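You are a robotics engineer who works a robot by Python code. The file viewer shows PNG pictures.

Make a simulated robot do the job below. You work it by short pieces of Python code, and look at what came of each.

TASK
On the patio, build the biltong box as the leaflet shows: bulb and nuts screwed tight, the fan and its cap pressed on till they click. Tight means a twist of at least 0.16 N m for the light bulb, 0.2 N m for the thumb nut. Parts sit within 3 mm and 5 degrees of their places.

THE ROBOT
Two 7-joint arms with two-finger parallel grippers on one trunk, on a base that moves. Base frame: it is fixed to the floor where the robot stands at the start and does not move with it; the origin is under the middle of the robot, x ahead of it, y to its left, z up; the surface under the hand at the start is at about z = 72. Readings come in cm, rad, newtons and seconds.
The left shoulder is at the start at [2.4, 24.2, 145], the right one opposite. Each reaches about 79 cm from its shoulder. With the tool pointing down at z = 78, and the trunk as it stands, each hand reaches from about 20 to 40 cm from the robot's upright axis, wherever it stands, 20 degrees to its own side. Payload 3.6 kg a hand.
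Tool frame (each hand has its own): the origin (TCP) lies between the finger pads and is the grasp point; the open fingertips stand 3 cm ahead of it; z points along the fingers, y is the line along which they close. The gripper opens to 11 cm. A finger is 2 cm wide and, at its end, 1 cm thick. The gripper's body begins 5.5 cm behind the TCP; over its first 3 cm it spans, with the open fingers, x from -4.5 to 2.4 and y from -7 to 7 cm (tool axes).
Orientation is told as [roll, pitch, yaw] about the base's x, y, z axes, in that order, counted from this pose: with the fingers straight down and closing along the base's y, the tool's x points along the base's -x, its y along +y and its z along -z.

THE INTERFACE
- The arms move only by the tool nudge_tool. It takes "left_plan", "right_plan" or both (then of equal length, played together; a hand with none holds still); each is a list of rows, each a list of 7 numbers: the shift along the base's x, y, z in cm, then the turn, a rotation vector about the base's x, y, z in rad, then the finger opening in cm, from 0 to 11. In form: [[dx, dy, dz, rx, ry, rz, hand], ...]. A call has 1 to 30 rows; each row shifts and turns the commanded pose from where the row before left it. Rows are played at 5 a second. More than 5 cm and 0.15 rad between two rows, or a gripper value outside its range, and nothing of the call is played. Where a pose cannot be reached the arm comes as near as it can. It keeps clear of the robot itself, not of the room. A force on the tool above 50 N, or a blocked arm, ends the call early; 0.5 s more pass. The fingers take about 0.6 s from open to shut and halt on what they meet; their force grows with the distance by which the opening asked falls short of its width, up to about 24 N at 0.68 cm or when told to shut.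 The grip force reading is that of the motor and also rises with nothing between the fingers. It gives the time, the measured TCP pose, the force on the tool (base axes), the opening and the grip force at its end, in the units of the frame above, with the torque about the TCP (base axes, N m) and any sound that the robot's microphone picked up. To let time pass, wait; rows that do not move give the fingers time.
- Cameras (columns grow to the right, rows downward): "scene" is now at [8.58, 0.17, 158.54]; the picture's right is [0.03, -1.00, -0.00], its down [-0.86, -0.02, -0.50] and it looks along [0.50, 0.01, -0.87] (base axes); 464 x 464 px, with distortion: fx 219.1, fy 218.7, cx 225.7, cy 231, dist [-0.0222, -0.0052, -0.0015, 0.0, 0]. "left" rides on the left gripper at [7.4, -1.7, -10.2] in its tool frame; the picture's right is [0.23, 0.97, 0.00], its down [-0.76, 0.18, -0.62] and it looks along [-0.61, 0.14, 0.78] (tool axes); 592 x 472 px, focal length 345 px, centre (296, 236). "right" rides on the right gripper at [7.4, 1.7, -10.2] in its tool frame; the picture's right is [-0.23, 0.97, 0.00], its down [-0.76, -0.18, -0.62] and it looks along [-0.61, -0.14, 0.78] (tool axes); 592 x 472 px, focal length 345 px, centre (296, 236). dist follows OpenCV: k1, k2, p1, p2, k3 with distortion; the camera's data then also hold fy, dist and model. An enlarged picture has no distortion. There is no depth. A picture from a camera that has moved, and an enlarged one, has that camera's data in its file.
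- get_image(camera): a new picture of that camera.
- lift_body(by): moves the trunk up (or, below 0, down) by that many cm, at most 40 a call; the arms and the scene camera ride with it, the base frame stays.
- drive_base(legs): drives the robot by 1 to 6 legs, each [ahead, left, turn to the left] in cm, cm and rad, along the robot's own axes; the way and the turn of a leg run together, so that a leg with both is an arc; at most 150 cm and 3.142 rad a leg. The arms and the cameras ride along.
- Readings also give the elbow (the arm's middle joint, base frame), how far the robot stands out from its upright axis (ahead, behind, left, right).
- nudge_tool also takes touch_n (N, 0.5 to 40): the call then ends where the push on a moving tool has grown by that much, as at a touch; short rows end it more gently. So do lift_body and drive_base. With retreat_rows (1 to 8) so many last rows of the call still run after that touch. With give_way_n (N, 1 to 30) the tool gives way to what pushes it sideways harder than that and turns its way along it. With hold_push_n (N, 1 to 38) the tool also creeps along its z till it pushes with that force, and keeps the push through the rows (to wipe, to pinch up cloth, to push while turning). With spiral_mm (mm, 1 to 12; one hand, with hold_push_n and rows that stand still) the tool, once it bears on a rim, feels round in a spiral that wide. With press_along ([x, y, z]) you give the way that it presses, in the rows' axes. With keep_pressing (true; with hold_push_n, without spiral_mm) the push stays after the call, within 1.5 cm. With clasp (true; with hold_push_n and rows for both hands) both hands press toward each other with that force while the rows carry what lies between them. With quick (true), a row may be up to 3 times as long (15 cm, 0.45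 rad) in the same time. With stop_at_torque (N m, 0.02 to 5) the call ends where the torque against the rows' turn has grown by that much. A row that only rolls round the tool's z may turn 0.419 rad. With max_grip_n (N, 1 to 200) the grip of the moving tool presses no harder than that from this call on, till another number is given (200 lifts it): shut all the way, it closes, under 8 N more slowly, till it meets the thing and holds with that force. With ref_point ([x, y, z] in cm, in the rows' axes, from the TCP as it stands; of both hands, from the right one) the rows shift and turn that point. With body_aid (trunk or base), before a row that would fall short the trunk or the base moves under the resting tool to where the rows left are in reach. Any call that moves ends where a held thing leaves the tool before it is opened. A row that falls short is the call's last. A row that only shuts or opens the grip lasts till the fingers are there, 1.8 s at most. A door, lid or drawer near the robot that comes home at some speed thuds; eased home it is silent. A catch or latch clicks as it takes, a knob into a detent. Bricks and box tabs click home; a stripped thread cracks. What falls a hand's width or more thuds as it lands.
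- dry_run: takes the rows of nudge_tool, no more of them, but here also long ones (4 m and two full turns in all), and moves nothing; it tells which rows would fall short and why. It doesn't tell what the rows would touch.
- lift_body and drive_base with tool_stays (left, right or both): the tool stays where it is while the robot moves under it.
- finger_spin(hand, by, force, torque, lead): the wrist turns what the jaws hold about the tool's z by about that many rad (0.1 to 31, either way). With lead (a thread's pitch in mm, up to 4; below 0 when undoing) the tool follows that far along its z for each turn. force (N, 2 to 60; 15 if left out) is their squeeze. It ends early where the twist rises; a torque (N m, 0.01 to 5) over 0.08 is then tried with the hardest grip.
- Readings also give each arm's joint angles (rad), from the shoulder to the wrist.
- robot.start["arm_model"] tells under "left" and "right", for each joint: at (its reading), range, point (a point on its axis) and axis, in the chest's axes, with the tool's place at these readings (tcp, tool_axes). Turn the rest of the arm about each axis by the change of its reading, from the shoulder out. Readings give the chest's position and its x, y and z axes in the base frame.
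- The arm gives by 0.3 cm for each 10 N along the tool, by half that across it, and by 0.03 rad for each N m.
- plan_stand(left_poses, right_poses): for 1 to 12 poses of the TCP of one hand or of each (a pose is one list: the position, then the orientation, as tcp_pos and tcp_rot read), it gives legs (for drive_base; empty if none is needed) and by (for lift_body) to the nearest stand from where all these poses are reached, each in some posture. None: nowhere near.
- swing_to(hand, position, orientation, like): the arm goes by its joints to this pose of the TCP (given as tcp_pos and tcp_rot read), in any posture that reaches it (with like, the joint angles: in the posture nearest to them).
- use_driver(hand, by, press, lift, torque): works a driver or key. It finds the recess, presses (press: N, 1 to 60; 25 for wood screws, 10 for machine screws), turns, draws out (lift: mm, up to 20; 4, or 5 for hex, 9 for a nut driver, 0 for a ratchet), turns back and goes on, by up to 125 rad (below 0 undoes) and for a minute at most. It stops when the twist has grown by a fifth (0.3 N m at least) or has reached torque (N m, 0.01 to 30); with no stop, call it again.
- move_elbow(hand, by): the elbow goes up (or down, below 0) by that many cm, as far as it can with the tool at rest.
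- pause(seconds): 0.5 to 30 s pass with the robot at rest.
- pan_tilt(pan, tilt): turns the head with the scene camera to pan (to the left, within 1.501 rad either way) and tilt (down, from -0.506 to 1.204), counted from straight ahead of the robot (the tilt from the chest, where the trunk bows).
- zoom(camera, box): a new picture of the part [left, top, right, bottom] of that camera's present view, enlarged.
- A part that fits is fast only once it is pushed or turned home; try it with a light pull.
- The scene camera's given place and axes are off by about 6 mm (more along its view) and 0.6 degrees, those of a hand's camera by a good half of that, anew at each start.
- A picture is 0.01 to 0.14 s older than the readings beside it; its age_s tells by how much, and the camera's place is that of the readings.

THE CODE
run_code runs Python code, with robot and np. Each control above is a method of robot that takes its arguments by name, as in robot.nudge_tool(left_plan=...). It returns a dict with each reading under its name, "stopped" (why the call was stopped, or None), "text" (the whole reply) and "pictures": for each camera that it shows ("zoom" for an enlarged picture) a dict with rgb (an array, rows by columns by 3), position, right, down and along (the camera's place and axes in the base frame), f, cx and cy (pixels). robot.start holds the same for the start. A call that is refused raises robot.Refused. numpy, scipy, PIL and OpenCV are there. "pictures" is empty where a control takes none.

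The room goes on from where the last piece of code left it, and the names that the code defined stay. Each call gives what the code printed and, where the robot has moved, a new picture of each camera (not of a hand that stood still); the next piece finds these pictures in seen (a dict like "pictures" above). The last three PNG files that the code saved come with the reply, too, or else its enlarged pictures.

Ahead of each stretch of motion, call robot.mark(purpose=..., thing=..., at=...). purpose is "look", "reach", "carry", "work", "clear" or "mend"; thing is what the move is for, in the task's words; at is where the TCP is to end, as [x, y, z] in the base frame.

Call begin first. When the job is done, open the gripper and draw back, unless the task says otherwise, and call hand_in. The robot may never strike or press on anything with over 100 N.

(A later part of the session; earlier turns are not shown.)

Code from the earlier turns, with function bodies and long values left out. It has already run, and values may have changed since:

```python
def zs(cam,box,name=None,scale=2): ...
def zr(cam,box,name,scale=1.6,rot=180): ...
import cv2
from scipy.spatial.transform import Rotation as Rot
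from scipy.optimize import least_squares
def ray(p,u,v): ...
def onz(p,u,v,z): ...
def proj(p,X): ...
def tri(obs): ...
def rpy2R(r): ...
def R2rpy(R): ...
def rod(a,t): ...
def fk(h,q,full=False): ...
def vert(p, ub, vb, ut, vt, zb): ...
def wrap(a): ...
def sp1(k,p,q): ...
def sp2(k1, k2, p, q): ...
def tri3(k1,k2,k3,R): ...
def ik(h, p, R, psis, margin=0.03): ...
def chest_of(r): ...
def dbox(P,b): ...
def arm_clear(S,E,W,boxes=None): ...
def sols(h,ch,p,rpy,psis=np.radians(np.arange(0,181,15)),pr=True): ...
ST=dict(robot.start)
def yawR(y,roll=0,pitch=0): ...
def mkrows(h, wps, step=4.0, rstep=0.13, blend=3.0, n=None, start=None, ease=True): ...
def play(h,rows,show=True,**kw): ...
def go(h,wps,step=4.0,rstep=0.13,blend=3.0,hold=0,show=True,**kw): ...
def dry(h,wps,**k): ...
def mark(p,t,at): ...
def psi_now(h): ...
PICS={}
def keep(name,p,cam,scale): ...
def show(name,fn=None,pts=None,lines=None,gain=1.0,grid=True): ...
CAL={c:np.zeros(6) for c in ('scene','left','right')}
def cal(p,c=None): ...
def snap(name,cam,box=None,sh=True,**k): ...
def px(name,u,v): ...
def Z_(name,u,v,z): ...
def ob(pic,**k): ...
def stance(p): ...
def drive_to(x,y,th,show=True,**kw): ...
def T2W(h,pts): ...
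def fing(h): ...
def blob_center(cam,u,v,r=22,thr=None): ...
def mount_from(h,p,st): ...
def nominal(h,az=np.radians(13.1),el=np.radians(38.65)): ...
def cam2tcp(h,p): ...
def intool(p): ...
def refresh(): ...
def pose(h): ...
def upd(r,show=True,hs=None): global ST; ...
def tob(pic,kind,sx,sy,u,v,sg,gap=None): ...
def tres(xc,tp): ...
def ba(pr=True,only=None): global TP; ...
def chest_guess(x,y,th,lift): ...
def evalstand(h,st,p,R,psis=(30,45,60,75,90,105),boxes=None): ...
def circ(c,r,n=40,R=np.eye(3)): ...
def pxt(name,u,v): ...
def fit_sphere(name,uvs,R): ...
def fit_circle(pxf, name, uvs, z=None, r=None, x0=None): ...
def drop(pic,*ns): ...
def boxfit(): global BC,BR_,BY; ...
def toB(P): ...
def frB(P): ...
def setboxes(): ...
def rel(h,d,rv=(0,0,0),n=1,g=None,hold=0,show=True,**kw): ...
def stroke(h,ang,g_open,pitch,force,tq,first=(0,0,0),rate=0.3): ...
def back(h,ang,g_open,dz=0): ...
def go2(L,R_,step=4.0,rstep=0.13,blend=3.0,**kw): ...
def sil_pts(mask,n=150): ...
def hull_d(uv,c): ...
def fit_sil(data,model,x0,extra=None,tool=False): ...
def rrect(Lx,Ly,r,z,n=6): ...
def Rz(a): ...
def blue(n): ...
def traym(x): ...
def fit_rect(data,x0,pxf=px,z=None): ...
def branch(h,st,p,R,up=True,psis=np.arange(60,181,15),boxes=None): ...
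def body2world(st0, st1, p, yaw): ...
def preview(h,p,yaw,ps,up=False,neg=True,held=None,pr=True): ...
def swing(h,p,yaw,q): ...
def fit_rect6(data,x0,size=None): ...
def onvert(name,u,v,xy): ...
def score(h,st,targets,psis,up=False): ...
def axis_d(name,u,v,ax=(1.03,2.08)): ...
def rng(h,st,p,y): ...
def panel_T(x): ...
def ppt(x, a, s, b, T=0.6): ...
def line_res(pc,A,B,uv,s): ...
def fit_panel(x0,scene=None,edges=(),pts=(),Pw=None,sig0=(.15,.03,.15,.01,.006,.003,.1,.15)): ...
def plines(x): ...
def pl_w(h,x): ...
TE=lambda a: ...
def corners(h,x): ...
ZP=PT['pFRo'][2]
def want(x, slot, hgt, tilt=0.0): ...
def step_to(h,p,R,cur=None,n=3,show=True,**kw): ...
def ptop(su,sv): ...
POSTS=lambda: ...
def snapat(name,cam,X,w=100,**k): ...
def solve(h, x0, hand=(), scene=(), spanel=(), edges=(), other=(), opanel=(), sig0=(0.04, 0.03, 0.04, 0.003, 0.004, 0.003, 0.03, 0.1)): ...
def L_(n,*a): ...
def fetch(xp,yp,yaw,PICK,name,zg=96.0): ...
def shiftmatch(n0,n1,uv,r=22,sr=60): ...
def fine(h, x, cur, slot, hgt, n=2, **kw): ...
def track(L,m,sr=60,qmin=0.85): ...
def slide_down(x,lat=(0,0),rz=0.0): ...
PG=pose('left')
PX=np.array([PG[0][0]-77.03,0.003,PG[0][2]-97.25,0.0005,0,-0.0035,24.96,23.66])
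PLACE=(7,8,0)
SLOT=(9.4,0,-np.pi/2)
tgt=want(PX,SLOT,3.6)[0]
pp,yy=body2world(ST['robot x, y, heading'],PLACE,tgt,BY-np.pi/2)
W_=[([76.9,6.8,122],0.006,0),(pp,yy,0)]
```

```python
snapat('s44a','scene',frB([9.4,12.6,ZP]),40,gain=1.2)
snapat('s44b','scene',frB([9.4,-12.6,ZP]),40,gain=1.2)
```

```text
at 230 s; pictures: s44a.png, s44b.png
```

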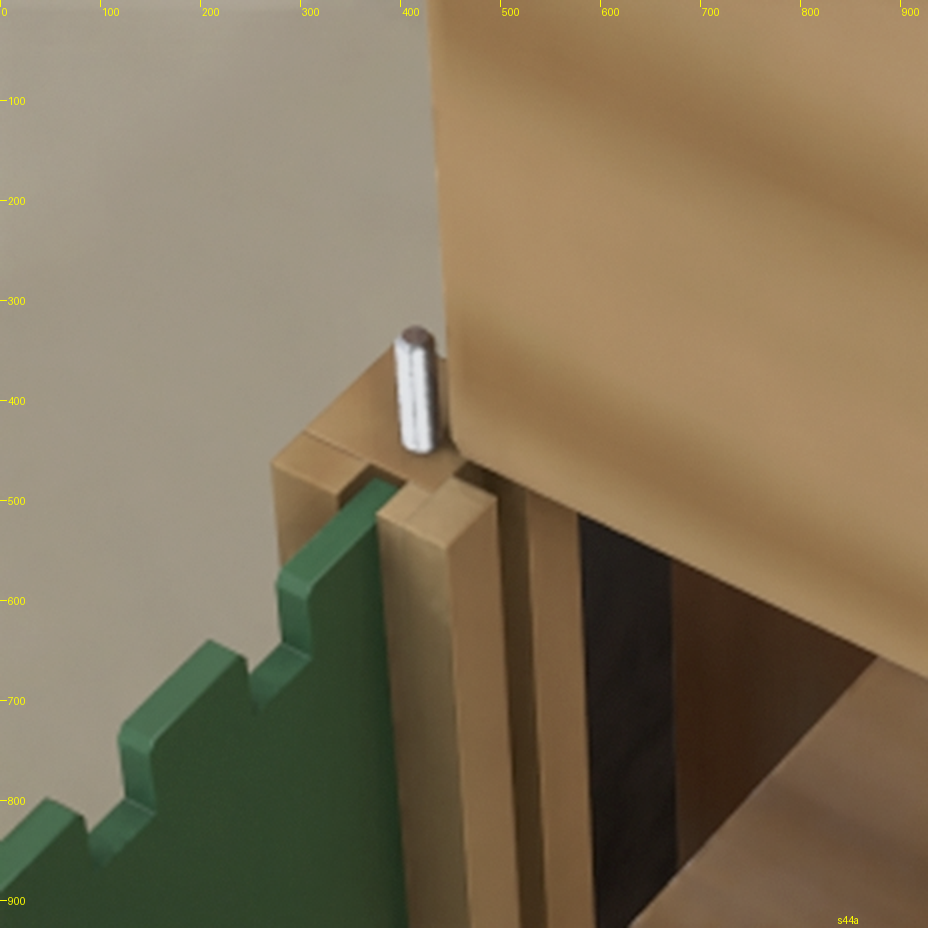

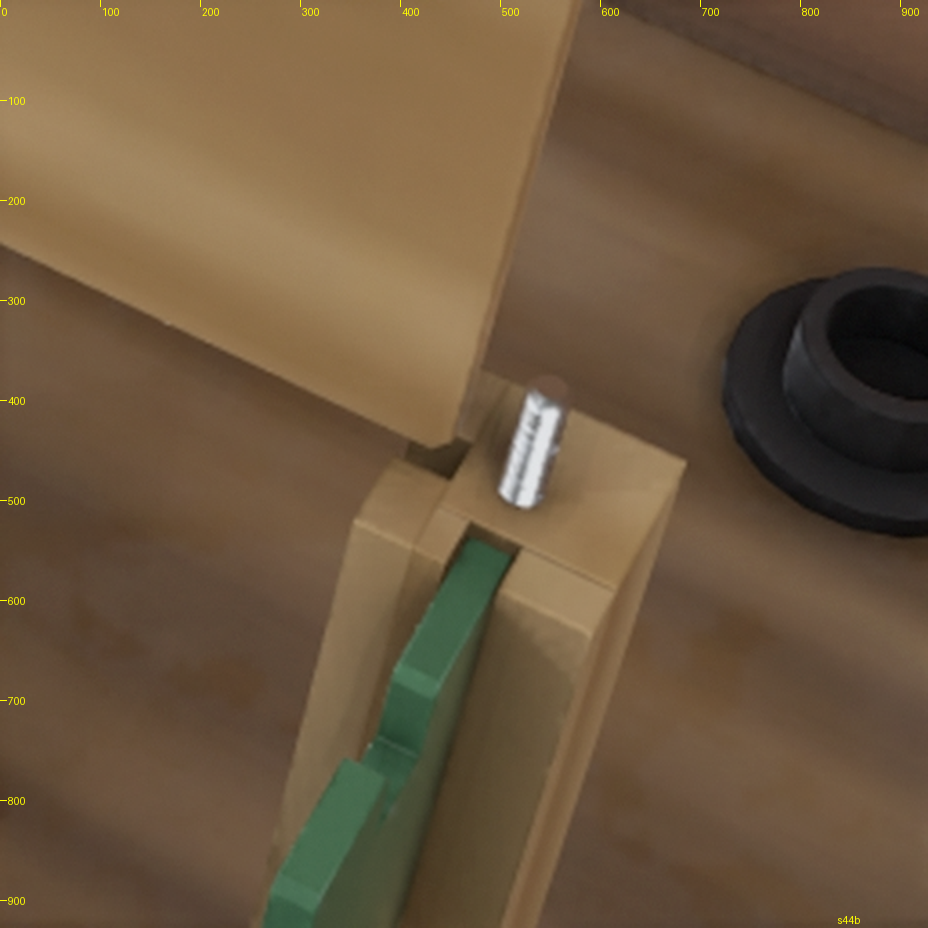

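```python
import inspect
def solve(h,x0,hand=(),scene=(),spanel=(),edges=(),hlines=(),sig0=(.1,.03,.08,.003,.004,.003,.04,.08)):
    x0=np.array(x0,float); p0,R0_=pose(h)
    def bp(k): return frB([k[0],k[1],k[2] if len(k)>2 else ZP])
    def unpack(z): return z[:8],p0+z[8:11],Rot.from_rotvec(z[11:14]).as_matrix()@R0_
    sg=lambda n:max(1.5,PICS[n]['f']*PICS[n]['scale']/1750)
    def f(z):
        x,p,R=unpack(z); r=[(x-x0)/np.array(sig0),z[8:11]/0.1,z[11:14]/0.002,z[14:17]/0.15,z[17:20]/0.002]
        for n,k,uv in hand: r.append(((proj(cal(intool(PICS[n])),R.T@(bp(k)-p))[0]+.5)*PICS[n]['scale']-.5-uv)/(2.0 if len(k)==2 else 4.0))
        for n,k1,k2,uvs in hlines: r.append(np.array([line_res(cal(intool(PICS[n])),R.T@(bp(k1)-p),R.T@(bp(k2)-p),uv,PICS[n]['scale']) for uv in uvs])/1.5)
        for n,k,uv in scene: r.append(((proj(cal(PICS[n],CAL[PICS[n]['cam']]+z[14:20]),bp(k))[0]+.5)*PICS[n]['scale']-.5-uv)/sg(n))
        for n,k,uv in spanel: r.append(((proj(cal(PICS[n],CAL[PICS[n]['cam']]+z[14:20]),p+R@ppt(x,*k))[0]+.5)*PICS[n]['scale']-.5-uv)/sg(n))
        for n,k1,k2,uvs in edges:
            pc=cal(intool(PICS[n])); r.append(np.array([line_res(pc,ppt(x,*k1),ppt(x,*k2),uv,PICS[n]['scale']) for uv in uvs])/1.5)
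        return np.concatenate(r)
    s=least_squares(f,np.r_[x0,np.zeros(12)],x_scale='jac',loss='soft_l1',f_scale=2); C=np.linalg.inv(s.jac.T@s.jac)
    def out(z):
        x,p,R=unpack(z); return toB(np.array([p+R@ppt(x,a,0,1) for a in (1,-1)])).ravel()
    J=np.array([(out(s.x+1e-5*e)-out(s.x))/1e-5 for e in np.eye(20)]).T
    print('corners',np.round(out(s.x).reshape(2,3)-[0,0,ZP],3).tolist(),'sd',np.round(np.sqrt(np.diag(J@C@J.T)),3))
    print('panel',np.round(s.x[:8],4),'tool corr',np.round(s.x[8:14],4),'worst',np.round(np.abs(s.fun).max(),1),int(np.argmax(np.abs(s.fun))),'of',len(s.fun),'rms',np.round(np.sqrt(np.mean(s.fun**2)),2))
    x,p,R=unpack(s.x); return x,(p,R)
def edge_pts(name,guess,w=8,sign=0):
    # refine points across a near-vertical edge
    p=PICS[name]; s=p['scale']; a=cv2.GaussianBlur(cv2.resize(p['rgb'].astype(np.float32),None,fx=s,fy=s,interpolation=cv2.INTER_CUBIC),(0,0),1.2); out=[]
    for u,v in guess:
        row=a[int(v),int(u)-w:int(u)+w+1]; g=np.linalg.norm(np.diff(row,axis=0),axis=1); i=int(np.argmax(g)); lo,hi=max(i-2,0),min(i+3,len(g))
        out.append((round(float(int(u)-w+0.5+(g[lo:hi]*np.arange(lo,hi)).sum()/g[lo:hi].sum()),1),int(v)))
    print(name,out); return out
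snap('l44c','left',[255,0,355,80],gain=1.2)
hand=L_('l44a',(7.8,-11.8),(294,664),(7.8,-12.6),(286,717),(7.8,-11.8,74.9),(407,32),(9.04,-11.8,74.9),(469,46))+L_('l44b',(-11,-11.8),(289,207),(-9.76,-11.8),(414,229),(-9.76,-12.6),(422,297),(-9.04,-11.8),(484,244),(-7.8,-11.8),(607,267),(-7.8,-13.04),(618,371),(-8.6,-13.04),(540,358),(-8.6,-13.76),(549,415),(-7.8,-15),(635,526))
scn=L_('s44a',(7.8,15),(271,462),(7.8,13.76),(335,495),(7.8,13.04),(376,514),(7.8,11.8),(447,547),(9.04,11.8),(497,498),(9.04,12.6),(452,476))+L_('s44b',(7.8,-11.8),(355,520),(9.04,-11.8),(394,460),(9.04,-12.6),(451,480),(8.6,-13.04),(470,521),(8.6,-13.76),(521,548),(7.8,-15),(593,634),(11,-15),(686,462))
sp=L_('s44a',(1,-1,1),(453,450))+L_('s44b',(-1,-1,1),(436,450))
HL=[('l44a',(9.04,-11.8,75),(9.04,-11.8,ZP),edge_pts('l44a',[(440,290),(427,400),(414,505)],5)),('l44a',(7.8,-11.8,75),(7.8,-11.8,ZP),edge_pts('l44a',[(380,170),(340,400),(302,620)],6))]
EB=[('l44a',(1,-1,1),(-1,-1,1),edge_pts('l44a',[(520,40),(466,300),(426,490)],6))]
```

```text
l44a [(439.2, 290), (425.1, 400), (412.3, 505)]
l44a [(380.2, 170), (338.6, 400), (300.5, 620)]
l44a [(521.1, 40), (465.7, 300), (425.1, 490)]
at 230 s; pictures: l44c.png
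```

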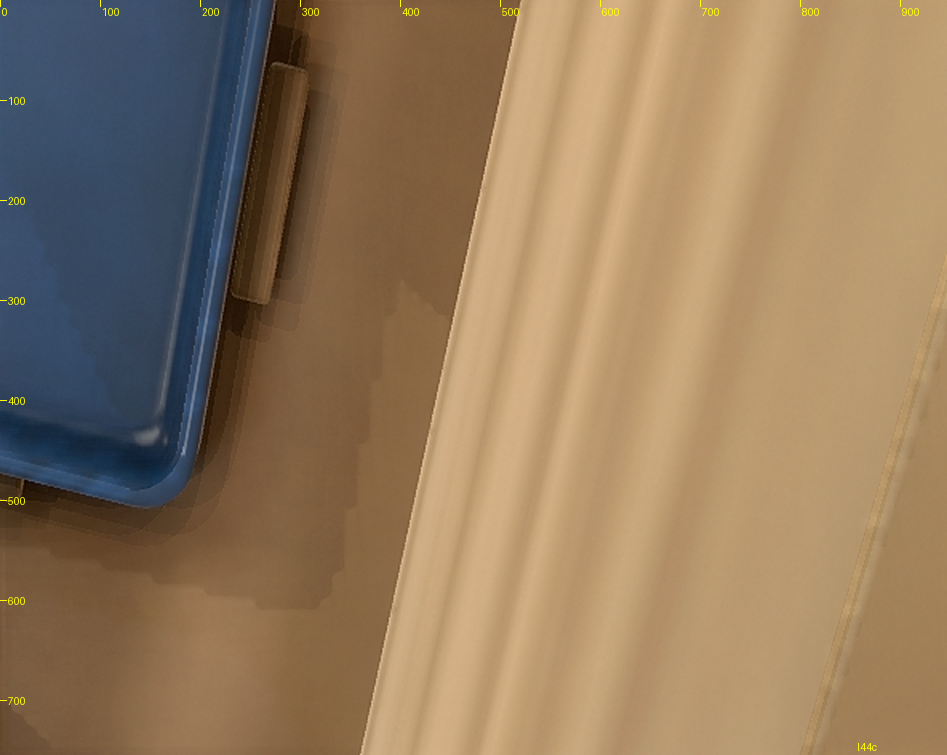

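```python
EB+=[('l44c',(1,-1,1),(-1,-1,1),edge_pts('l44c',[(519,10),(446,350),(363,740)],6))]
x,cur=solve('left',PX,hand,scn,sp,EB,HL)
```

```text
l44c [(517.9, 10), (445.8, 350), (362.6, 740)]
corners [[9.296, 12.568, 0.613], [9.241, -12.359, 0.614]] sd [0.033 0.043 0.061 0.019 0.037 0.06 ]
panel [ 0.04   0.006 -1.321 -0.    -0.001 -0.001 24.927 23.761] tool corr [ 0.093  0.017  0.11  -0.    -0.     0.001] worst 1.9 67 of 88 rms 0.54
at 230 s; pictures: none, as the robot has not moved
```

```python
PX=x
fine('left',PX,cur,SLOT,0.3); print(corners('left',PX))
def resnap(new,old,sh=False,gain=1.2):
    p=PICS[old]; cam=p['cam']; f0={'scene':219.1}.get(cam,345.2); c0={'scene':(225.7,231)}.get(cam,(296,236)); k=p['f']/f0; H,W=p['rgb'].shape[:2]
    if 'box' in p: box=p['box']
    else:
        l=c0[0]-p['cx']/k; t=c0[1]-p['cy']/k; box=[l,t,l+W/k,t+H/k]
    snap(new,cam,box,sh=sh,gain=gain)
resnap('l45a','l44a',True); resnap('l45b','l44b')
snapat('s45a','scene',frB([9.4,12.6,ZP]),40,gain=1.2); snapat('s45b','scene',frB([9.4,-12.6,ZP]),40,gain=1.2)
hand2=track(hand,{'l44a':'l45a','l44b':'l45b'},30); scn2=track(scn,{'s44a':'s45a','s44b':'s45b'},8)
```

```text
shift [ 0.128 -0.109 -0.314] turn [ 0.    -0.     0.002]
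left joints allow a turn about the tool's z of: [3.316, -3.665]
left [ 60.49  31.78 121.57] rot [-0.002  0.002 -1.615] (read [60.52, 31.82, 121.49] ) F [0.9, -0.8, -2.1] T [-0.02, 0.0, 0.0] gap 0.59 gf 23.7 
   q [1.461, 0.607, -1.143, 1.382, 2.292, -2.405, 0.024] elbow [38.29, 47.89, 132.25] psi [70, (26.1, 'FL')]
   t 231.2 base [6.77, 8.8, -0.013] chest [8.85, 8.42, 135.23]
[[  9.414  12.496  99.127]
 [  9.329 -12.431  99.124]]
(7.8, -11.8) [-12   5] 0.99; (7.8, -12.6) [-12   5] 1.0; (7.8, -11.8, 74.9) [-8  0] 0.97; (9.04, -11.8, 74.9) [-8  0] 0.99; (-11, -11.8) [-30   5] 0.84; (-9.76, -11.8) [-29   4] 1.0; (-9.76, -12.6) [-29   4] 0.99; (-9.04, -11.8) [-28   4] 0.98; (-7.8, -11.8) [-27   5] 1.0; (-7.8, -13.04) [-27   5] 0.99; (-8.6, -13.04) [-27   5] 0.99; (-8.6, -13.76) [-27   5] 0.99; (-7.8, -15) [-25   6] 0.99; 
(7.8, 15) [0 2] 0.99; (7.8, 13.76) [0 2] 1.0; (7.8, 13.04) [0 2] 1.0; (7.8, 11.8) [-1  2] 0.99; (9.04, 11.8) [-1  3] 0.97; (9.04, 12.6) [0 2] 0.99; (7.8, -11.8) [0 0] 1.0; (9.04, -11.8) [-2  2] 0.96; (9.04, -12.6) [0 0] 1.0; (8.6, -13.04) [0 0] 1.0; (8.6, -13.76) [0 0] 1.0; (7.8, -15) [0 0] 1.0; (11, -15) [-1  0] 1.0;
at 231 s; pictures: scene, left, l45a.png, s45a.png, s45b.png
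```

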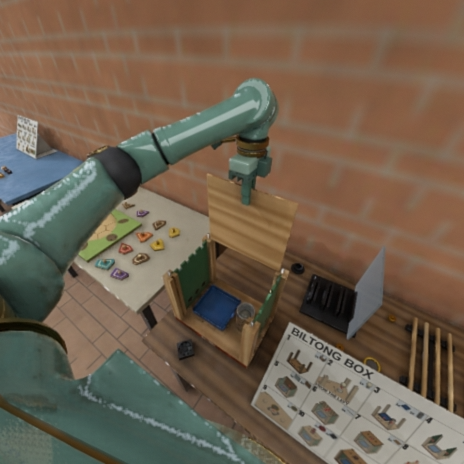

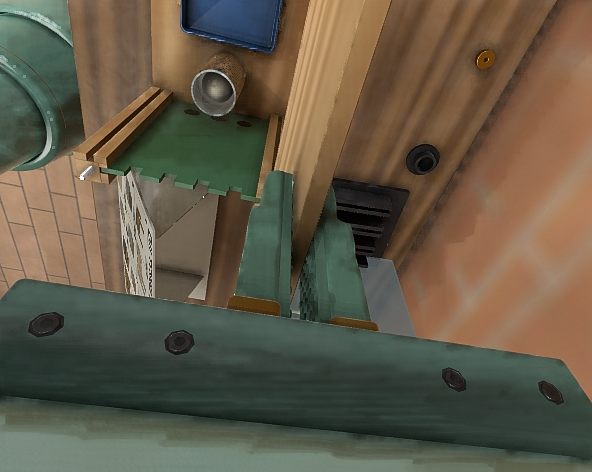

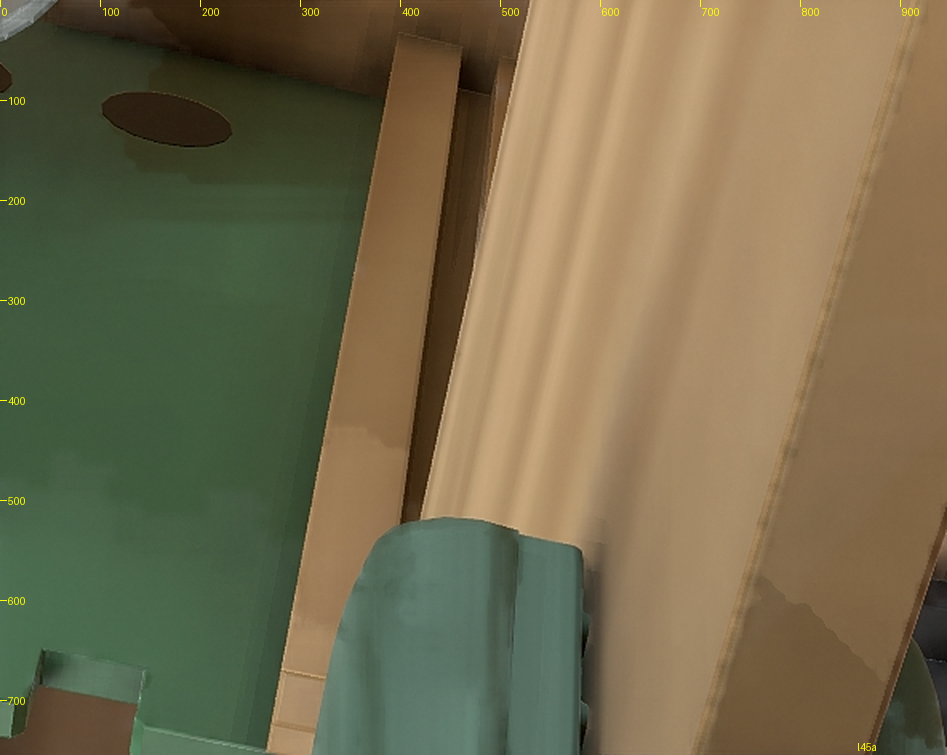

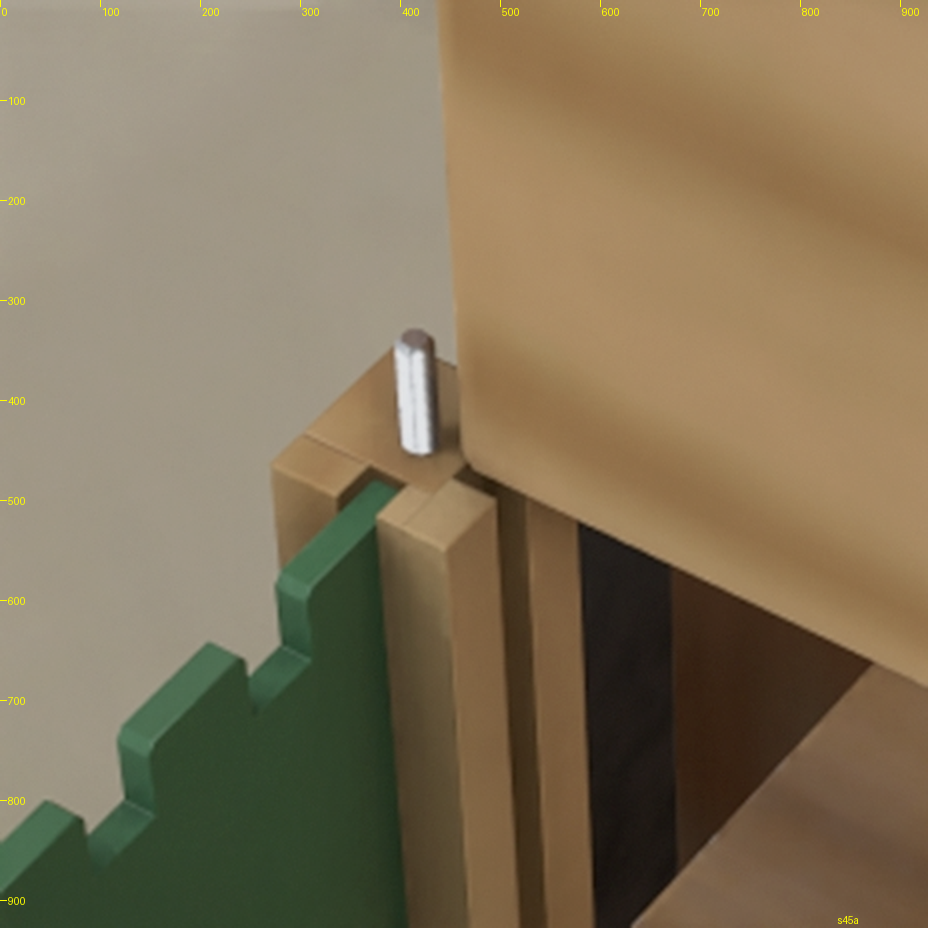

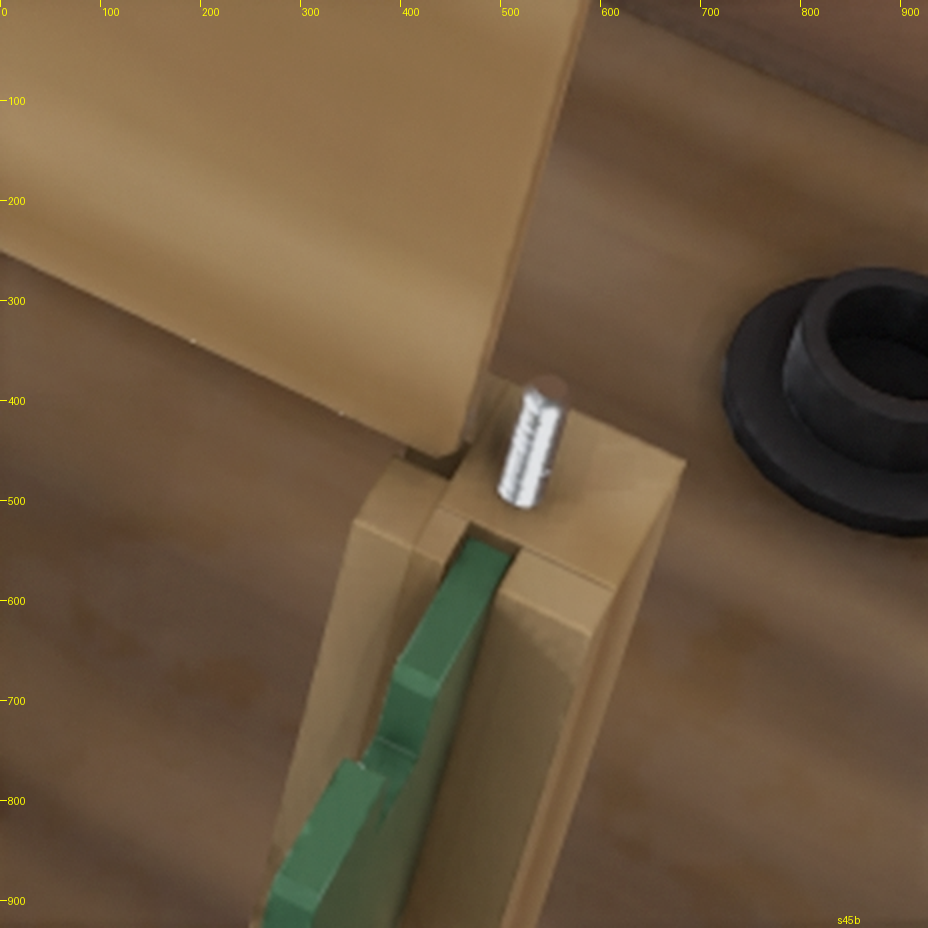

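```python
import inspect
x,cur=solve('left',PX,hand2,scn2,sp,EB)
print(x,cur)
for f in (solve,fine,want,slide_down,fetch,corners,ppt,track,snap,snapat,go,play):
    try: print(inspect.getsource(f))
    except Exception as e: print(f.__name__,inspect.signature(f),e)
print(hand2,scn2,sp,EB)
```

```text
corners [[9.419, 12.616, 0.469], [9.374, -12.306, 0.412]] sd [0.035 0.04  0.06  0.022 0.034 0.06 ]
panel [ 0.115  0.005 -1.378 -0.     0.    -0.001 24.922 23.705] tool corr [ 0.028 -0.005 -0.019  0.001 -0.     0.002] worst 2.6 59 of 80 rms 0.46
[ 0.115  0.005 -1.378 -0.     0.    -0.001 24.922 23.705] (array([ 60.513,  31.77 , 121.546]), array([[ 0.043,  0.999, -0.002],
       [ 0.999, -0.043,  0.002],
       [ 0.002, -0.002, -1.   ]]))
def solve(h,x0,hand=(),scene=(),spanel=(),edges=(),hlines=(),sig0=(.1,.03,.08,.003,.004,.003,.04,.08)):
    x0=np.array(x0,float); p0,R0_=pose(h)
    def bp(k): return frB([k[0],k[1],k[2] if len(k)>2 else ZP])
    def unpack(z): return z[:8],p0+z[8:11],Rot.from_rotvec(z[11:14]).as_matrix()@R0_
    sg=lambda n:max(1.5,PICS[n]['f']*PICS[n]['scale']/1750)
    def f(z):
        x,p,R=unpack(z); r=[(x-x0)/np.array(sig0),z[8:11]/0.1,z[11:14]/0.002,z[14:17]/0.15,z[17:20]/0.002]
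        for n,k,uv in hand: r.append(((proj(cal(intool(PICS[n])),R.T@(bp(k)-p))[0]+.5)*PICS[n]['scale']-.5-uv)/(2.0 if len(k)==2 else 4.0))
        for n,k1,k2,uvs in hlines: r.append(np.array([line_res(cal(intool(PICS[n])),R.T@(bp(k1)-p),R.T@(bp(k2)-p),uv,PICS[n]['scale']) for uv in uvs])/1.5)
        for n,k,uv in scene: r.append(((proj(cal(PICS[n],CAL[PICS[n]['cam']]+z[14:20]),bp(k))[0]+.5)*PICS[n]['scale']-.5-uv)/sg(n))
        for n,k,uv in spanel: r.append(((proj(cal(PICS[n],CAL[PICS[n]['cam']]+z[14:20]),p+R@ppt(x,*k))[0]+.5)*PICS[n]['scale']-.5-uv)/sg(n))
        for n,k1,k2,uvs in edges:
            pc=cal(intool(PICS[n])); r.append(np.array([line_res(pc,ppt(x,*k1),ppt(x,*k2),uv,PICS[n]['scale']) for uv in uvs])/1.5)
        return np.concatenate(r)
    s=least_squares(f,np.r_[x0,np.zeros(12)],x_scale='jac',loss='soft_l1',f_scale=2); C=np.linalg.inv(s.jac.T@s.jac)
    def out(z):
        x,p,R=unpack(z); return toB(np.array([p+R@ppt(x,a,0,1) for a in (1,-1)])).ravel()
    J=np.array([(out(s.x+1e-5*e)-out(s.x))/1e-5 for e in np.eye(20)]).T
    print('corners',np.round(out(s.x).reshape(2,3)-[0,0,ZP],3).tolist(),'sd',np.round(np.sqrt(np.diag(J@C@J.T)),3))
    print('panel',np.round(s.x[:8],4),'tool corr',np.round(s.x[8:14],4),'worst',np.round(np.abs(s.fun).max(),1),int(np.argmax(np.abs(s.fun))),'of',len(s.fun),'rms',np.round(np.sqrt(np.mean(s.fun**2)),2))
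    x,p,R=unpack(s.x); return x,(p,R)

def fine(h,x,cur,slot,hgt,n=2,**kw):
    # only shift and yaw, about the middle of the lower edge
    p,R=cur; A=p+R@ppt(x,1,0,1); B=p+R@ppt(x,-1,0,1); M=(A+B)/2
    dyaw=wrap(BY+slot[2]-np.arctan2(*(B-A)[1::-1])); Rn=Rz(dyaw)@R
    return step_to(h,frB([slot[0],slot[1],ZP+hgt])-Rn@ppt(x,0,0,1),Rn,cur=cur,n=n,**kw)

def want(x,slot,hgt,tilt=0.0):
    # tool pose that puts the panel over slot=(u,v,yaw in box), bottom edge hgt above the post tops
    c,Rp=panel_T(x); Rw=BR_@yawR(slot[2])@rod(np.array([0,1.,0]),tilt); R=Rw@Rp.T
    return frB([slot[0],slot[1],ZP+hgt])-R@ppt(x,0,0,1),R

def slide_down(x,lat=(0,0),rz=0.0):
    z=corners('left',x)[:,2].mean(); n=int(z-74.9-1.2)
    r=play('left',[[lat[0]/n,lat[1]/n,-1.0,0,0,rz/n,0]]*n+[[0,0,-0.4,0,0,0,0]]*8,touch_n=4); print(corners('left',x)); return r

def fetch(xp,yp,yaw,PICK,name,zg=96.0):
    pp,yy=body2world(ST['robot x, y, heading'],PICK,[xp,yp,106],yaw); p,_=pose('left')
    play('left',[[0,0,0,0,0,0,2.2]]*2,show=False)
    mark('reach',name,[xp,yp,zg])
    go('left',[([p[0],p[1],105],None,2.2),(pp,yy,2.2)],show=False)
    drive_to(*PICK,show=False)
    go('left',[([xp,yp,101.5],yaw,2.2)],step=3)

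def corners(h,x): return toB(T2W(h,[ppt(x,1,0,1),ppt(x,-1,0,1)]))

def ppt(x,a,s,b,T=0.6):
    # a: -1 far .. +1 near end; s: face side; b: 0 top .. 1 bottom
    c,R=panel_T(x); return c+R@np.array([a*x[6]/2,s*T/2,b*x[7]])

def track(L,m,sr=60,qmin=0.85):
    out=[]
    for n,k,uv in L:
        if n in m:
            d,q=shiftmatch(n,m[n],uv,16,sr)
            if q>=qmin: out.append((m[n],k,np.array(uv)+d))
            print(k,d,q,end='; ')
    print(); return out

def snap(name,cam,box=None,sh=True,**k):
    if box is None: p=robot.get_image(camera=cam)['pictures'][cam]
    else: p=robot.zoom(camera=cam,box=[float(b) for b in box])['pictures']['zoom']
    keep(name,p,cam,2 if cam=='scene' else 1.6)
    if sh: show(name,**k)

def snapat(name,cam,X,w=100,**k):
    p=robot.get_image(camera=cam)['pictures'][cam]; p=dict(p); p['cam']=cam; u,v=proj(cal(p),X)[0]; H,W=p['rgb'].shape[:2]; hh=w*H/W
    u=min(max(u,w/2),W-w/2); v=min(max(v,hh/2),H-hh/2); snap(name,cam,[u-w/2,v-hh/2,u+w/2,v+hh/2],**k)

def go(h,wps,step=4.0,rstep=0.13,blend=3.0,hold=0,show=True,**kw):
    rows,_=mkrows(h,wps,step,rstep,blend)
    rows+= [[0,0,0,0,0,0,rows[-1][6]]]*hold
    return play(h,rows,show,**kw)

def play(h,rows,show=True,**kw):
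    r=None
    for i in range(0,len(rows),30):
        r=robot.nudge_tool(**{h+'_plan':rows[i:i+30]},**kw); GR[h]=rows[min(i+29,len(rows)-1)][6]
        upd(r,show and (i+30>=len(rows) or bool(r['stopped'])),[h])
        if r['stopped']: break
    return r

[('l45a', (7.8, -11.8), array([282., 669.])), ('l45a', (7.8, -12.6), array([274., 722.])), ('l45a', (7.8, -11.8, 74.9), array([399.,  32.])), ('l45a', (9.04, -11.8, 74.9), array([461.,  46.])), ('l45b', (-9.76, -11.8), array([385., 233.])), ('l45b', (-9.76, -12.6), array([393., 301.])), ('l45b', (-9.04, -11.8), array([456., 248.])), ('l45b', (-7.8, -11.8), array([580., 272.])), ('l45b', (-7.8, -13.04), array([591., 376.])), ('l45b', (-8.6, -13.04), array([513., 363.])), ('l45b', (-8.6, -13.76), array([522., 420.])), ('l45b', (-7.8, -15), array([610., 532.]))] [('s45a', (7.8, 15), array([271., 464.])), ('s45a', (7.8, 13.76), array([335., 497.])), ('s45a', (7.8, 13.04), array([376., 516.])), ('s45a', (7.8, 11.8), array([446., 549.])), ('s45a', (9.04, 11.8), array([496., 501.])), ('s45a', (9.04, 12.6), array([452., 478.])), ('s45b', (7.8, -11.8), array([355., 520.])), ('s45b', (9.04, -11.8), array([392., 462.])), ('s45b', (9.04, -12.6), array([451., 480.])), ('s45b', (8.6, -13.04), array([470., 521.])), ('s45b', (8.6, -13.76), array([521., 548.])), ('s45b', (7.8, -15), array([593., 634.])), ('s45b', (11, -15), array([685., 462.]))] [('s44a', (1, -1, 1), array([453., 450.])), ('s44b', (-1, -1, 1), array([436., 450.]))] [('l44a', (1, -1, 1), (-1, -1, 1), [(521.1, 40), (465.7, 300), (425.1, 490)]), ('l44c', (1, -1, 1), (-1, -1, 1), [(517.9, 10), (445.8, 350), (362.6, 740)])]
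at 231 s; pictures: none, as the robot has not moved
```

```python
sp2=track(sp,{'s44a':'s45a','s44b':'s45b'},qmin=0.5); print(sp2)
sp2=[('s45a',(1,-1,1),np.array([465,463.])),('s45b',(-1,-1,1),np.array([443,459.]))]
x,cur=solve('left',PX,hand2,scn2,sp2,EB)
x1,cur1=solve('left',PX,hand2,(),(),EB)
show('s45a');show('s45b');show('l45a')
```

```text
(1, -1, 1) [6 0] 0.85; (-1, -1, 1) [4 8] 0.95; 
[('s45a', (1, -1, 1), array([459., 450.])), ('s45b', (-1, -1, 1), array([440., 458.]))]
corners [[9.435, 12.456, 0.312], [9.37, -12.444, 0.32]] sd [0.035 0.042 0.059 0.022 0.035 0.058]
panel [ 0.042  0.006 -1.324 -0.    -0.002 -0.    24.901 23.758] tool corr [ 0.037 -0.019 -0.038  0.     0.     0.001] worst 2.6 59 of 80 rms 0.46
corners [[9.42, 12.49, 0.313], [9.369, -12.437, 0.299]] sd [0.039 0.142 0.133 0.023 0.142 0.129]
panel [ 0.04   0.006 -1.321 -0.    -0.001 -0.001 24.927 23.761] tool corr [ 0.024 -0.018 -0.041  0.001  0.     0.001] worst 0.9 39 of 50 rms 0.29
at 231 s; pictures: s45a.png, s45b.png, l45a.png
```

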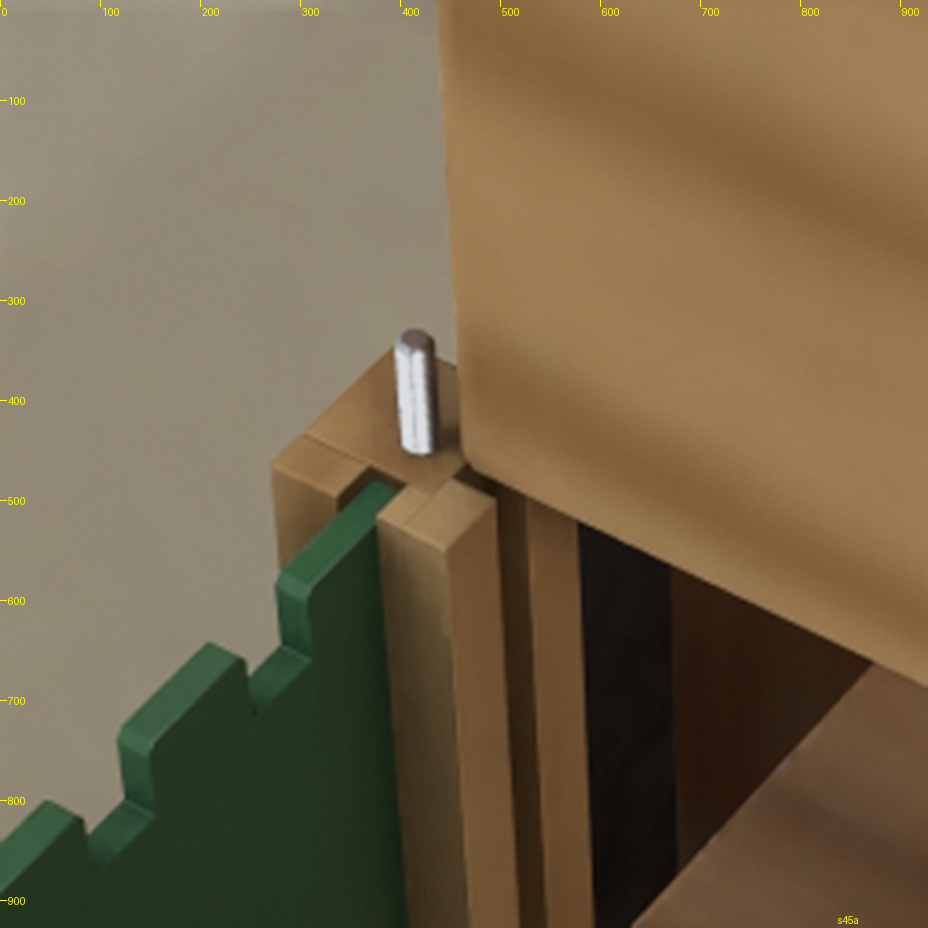

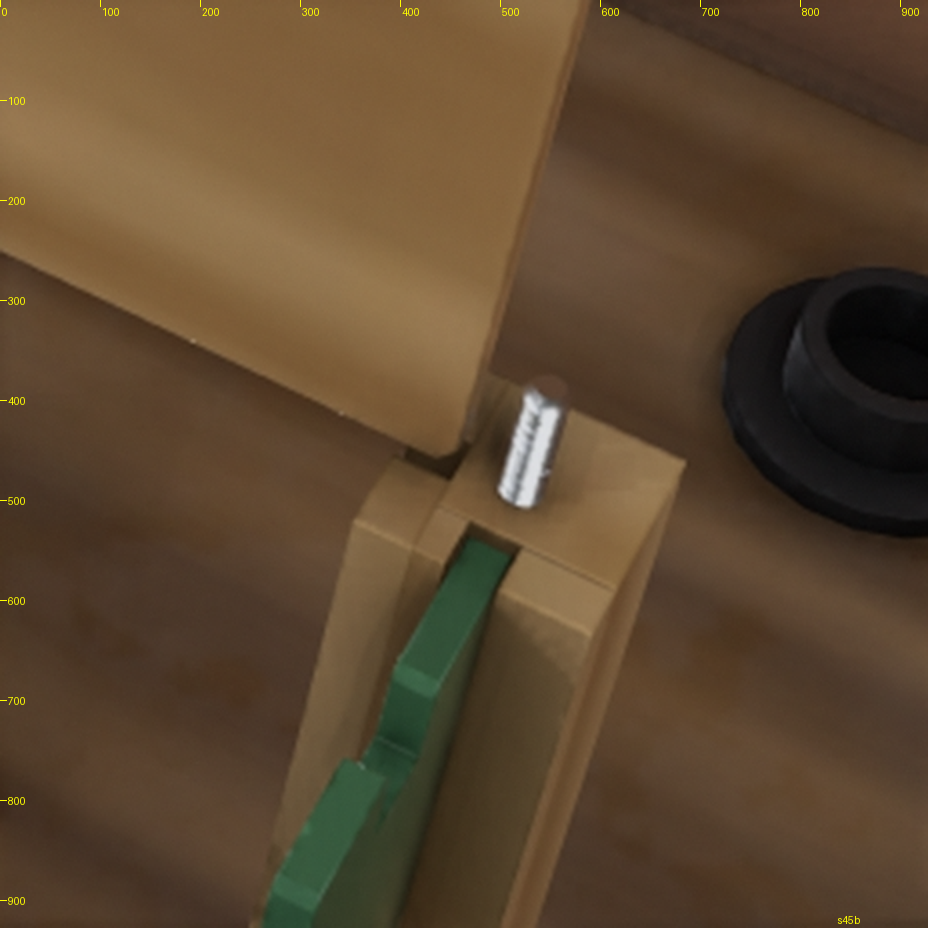

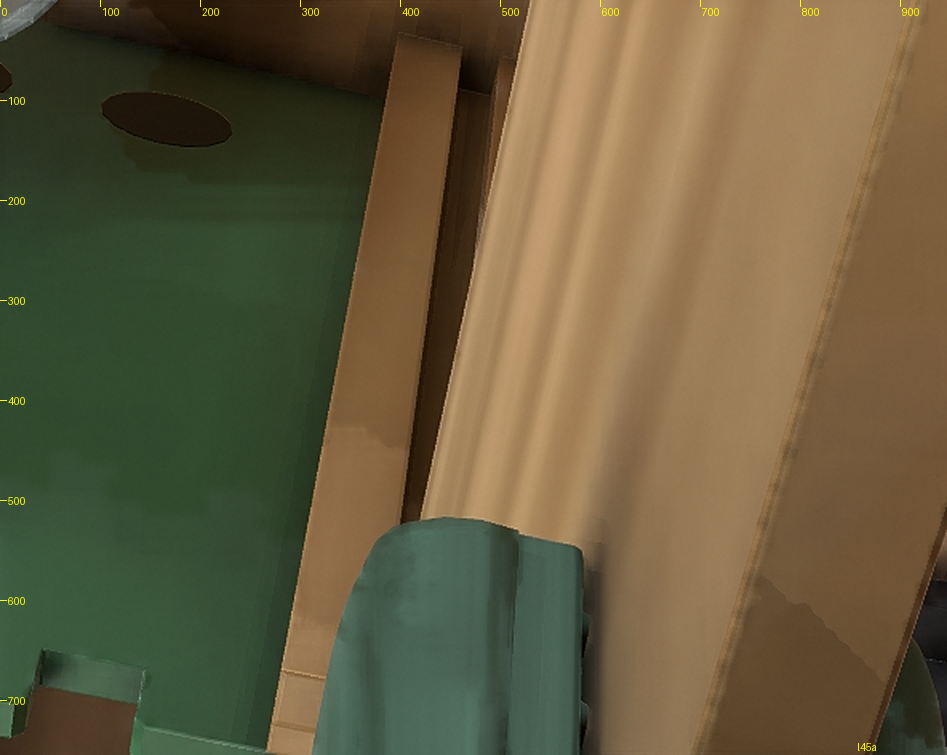

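```python
PX=x
mark('carry','wooden back panel',[60.5,31.78,97.25])
r=play('left',[[0.005,0,-0.03,0,0,0,0]]+[[0,0,-0.12,0,0,0,0]]*3+[[0,0,-0.3,0,0,0,0]]*4,touch_n=2)
print(corners('left',PX))
snapat('s46a','scene',frB([9.4,12.6,ZP]),40); snapat('s46b','scene',frB([9.4,-12.6,ZP]),40)
```

```text
left joints allow a turn about the tool's z of: [3.316, -3.665]
left [ 60.46  31.65 120.07] rot [-0.004  0.    -1.615] (read [60.55, 31.84, 119.95] ) F [0.4, 0.4, -1.8] T [0.02, 0.03, 0.0] gap 0.59 gf 24.1 
   q [1.422, 0.609, -1.129, 1.389, 2.244, -2.377, 0.0] elbow [37.93, 48.15, 131.29] psi [70, (25.1, 'FL')]
   t 233.3 base [6.77, 8.8, -0.013] chest [8.84, 8.42, 135.23]
[[  9.36   12.316  97.614]
 [  9.276 -12.584  97.662]]
at 233 s; pictures: scene, left, s46a.png, s46b.png
```

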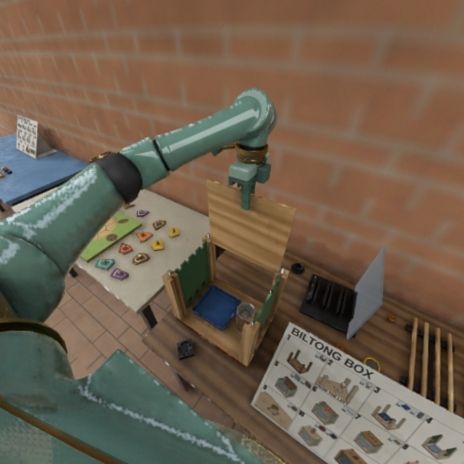

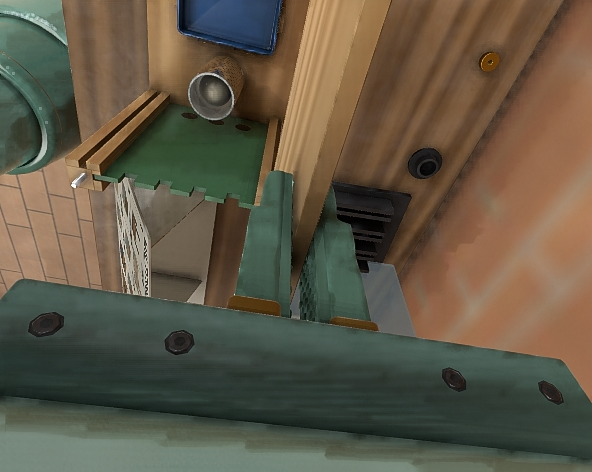

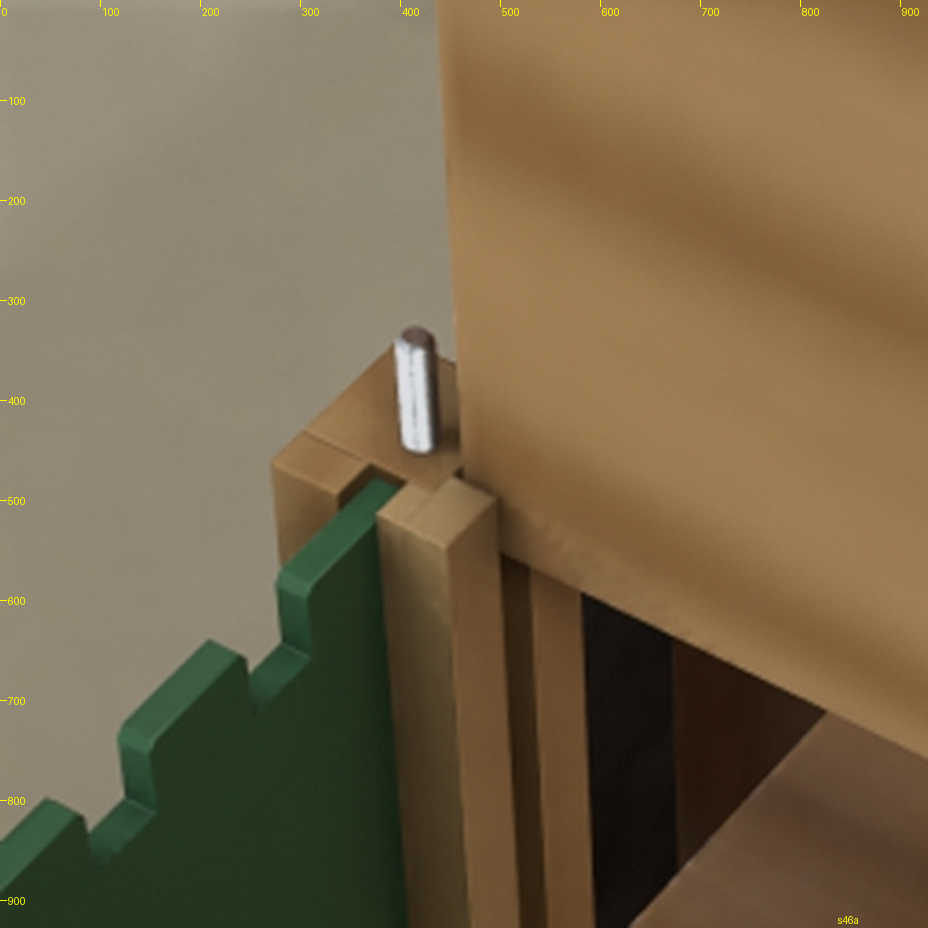

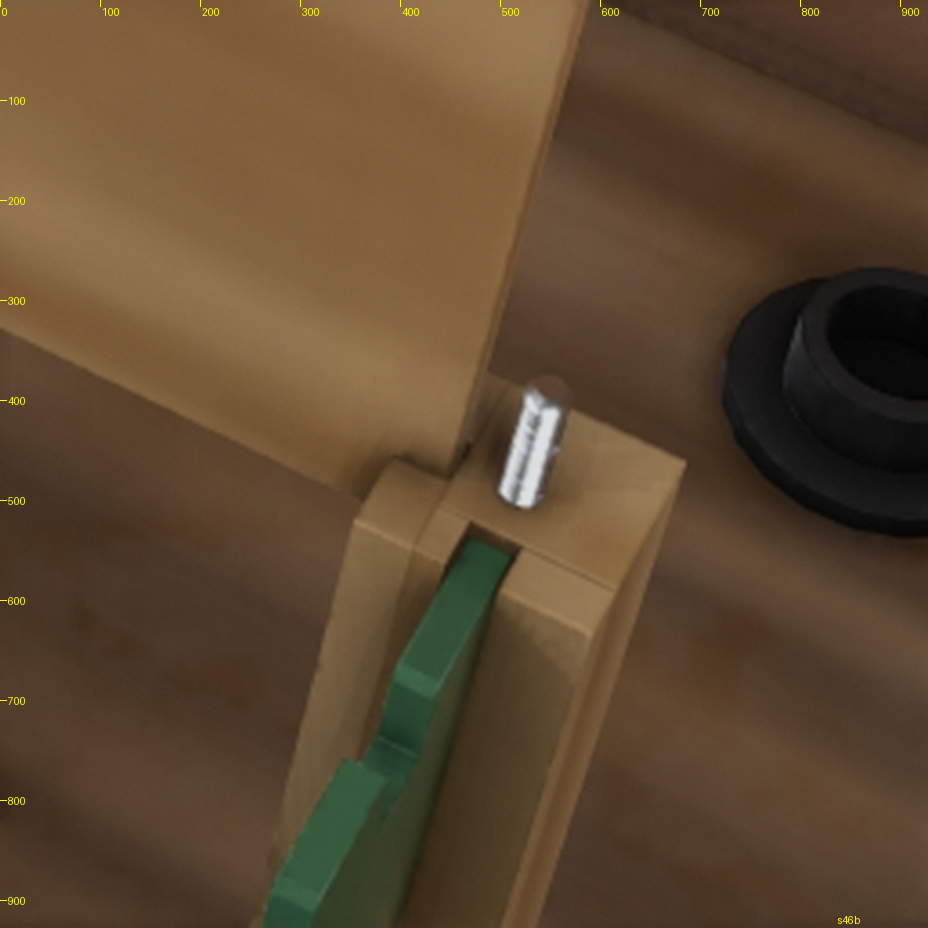

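```python
r=slide_down(PX)
snapat('s47a','scene',frB([9.4,12.6,ZP]),40); snapat('s47b','scene',frB([9.4,-12.6,ZP]),40); snapat('s47c','scene',frB([9.4,0,76]),80)
```

```text
STOPPED: stopped in row 27 (left hand): the force on the tool changed by as much as was asked; the commanded pose now lies on the row's line, as far along as the tool got
left joints allow a turn about the tool's z of: [2.443, -3.491] | stopped in row 27 (left hand): the force on the tool changed by as much as was asked; the commanded pose now lies on the row's line, as far along as the tool got
left [60.34 31.68 97.3 ] rot [ 0.002 -0.002 -1.614] (read [60.59, 31.84, 97.28] ) F [-0.5, 0.5, -1.0] T [0.0, 0.18, 0.05] gap 0.59 gf 24.5 
   q [0.956, 0.487, -1.007, 1.182, 1.559, -1.855, -0.478] elbow [34.81, 44.89, 118.9] psi [62, (13.1, 'FL')]
   t 243.4 base [6.77, 8.8, -0.013] chest [8.58, 8.42, 135.28]
[[  9.349  12.269  74.809]
 [  9.277 -12.631  74.926]]
at 243 s; pictures: scene, left, s47a.png, s47b.png, s47c.png
```

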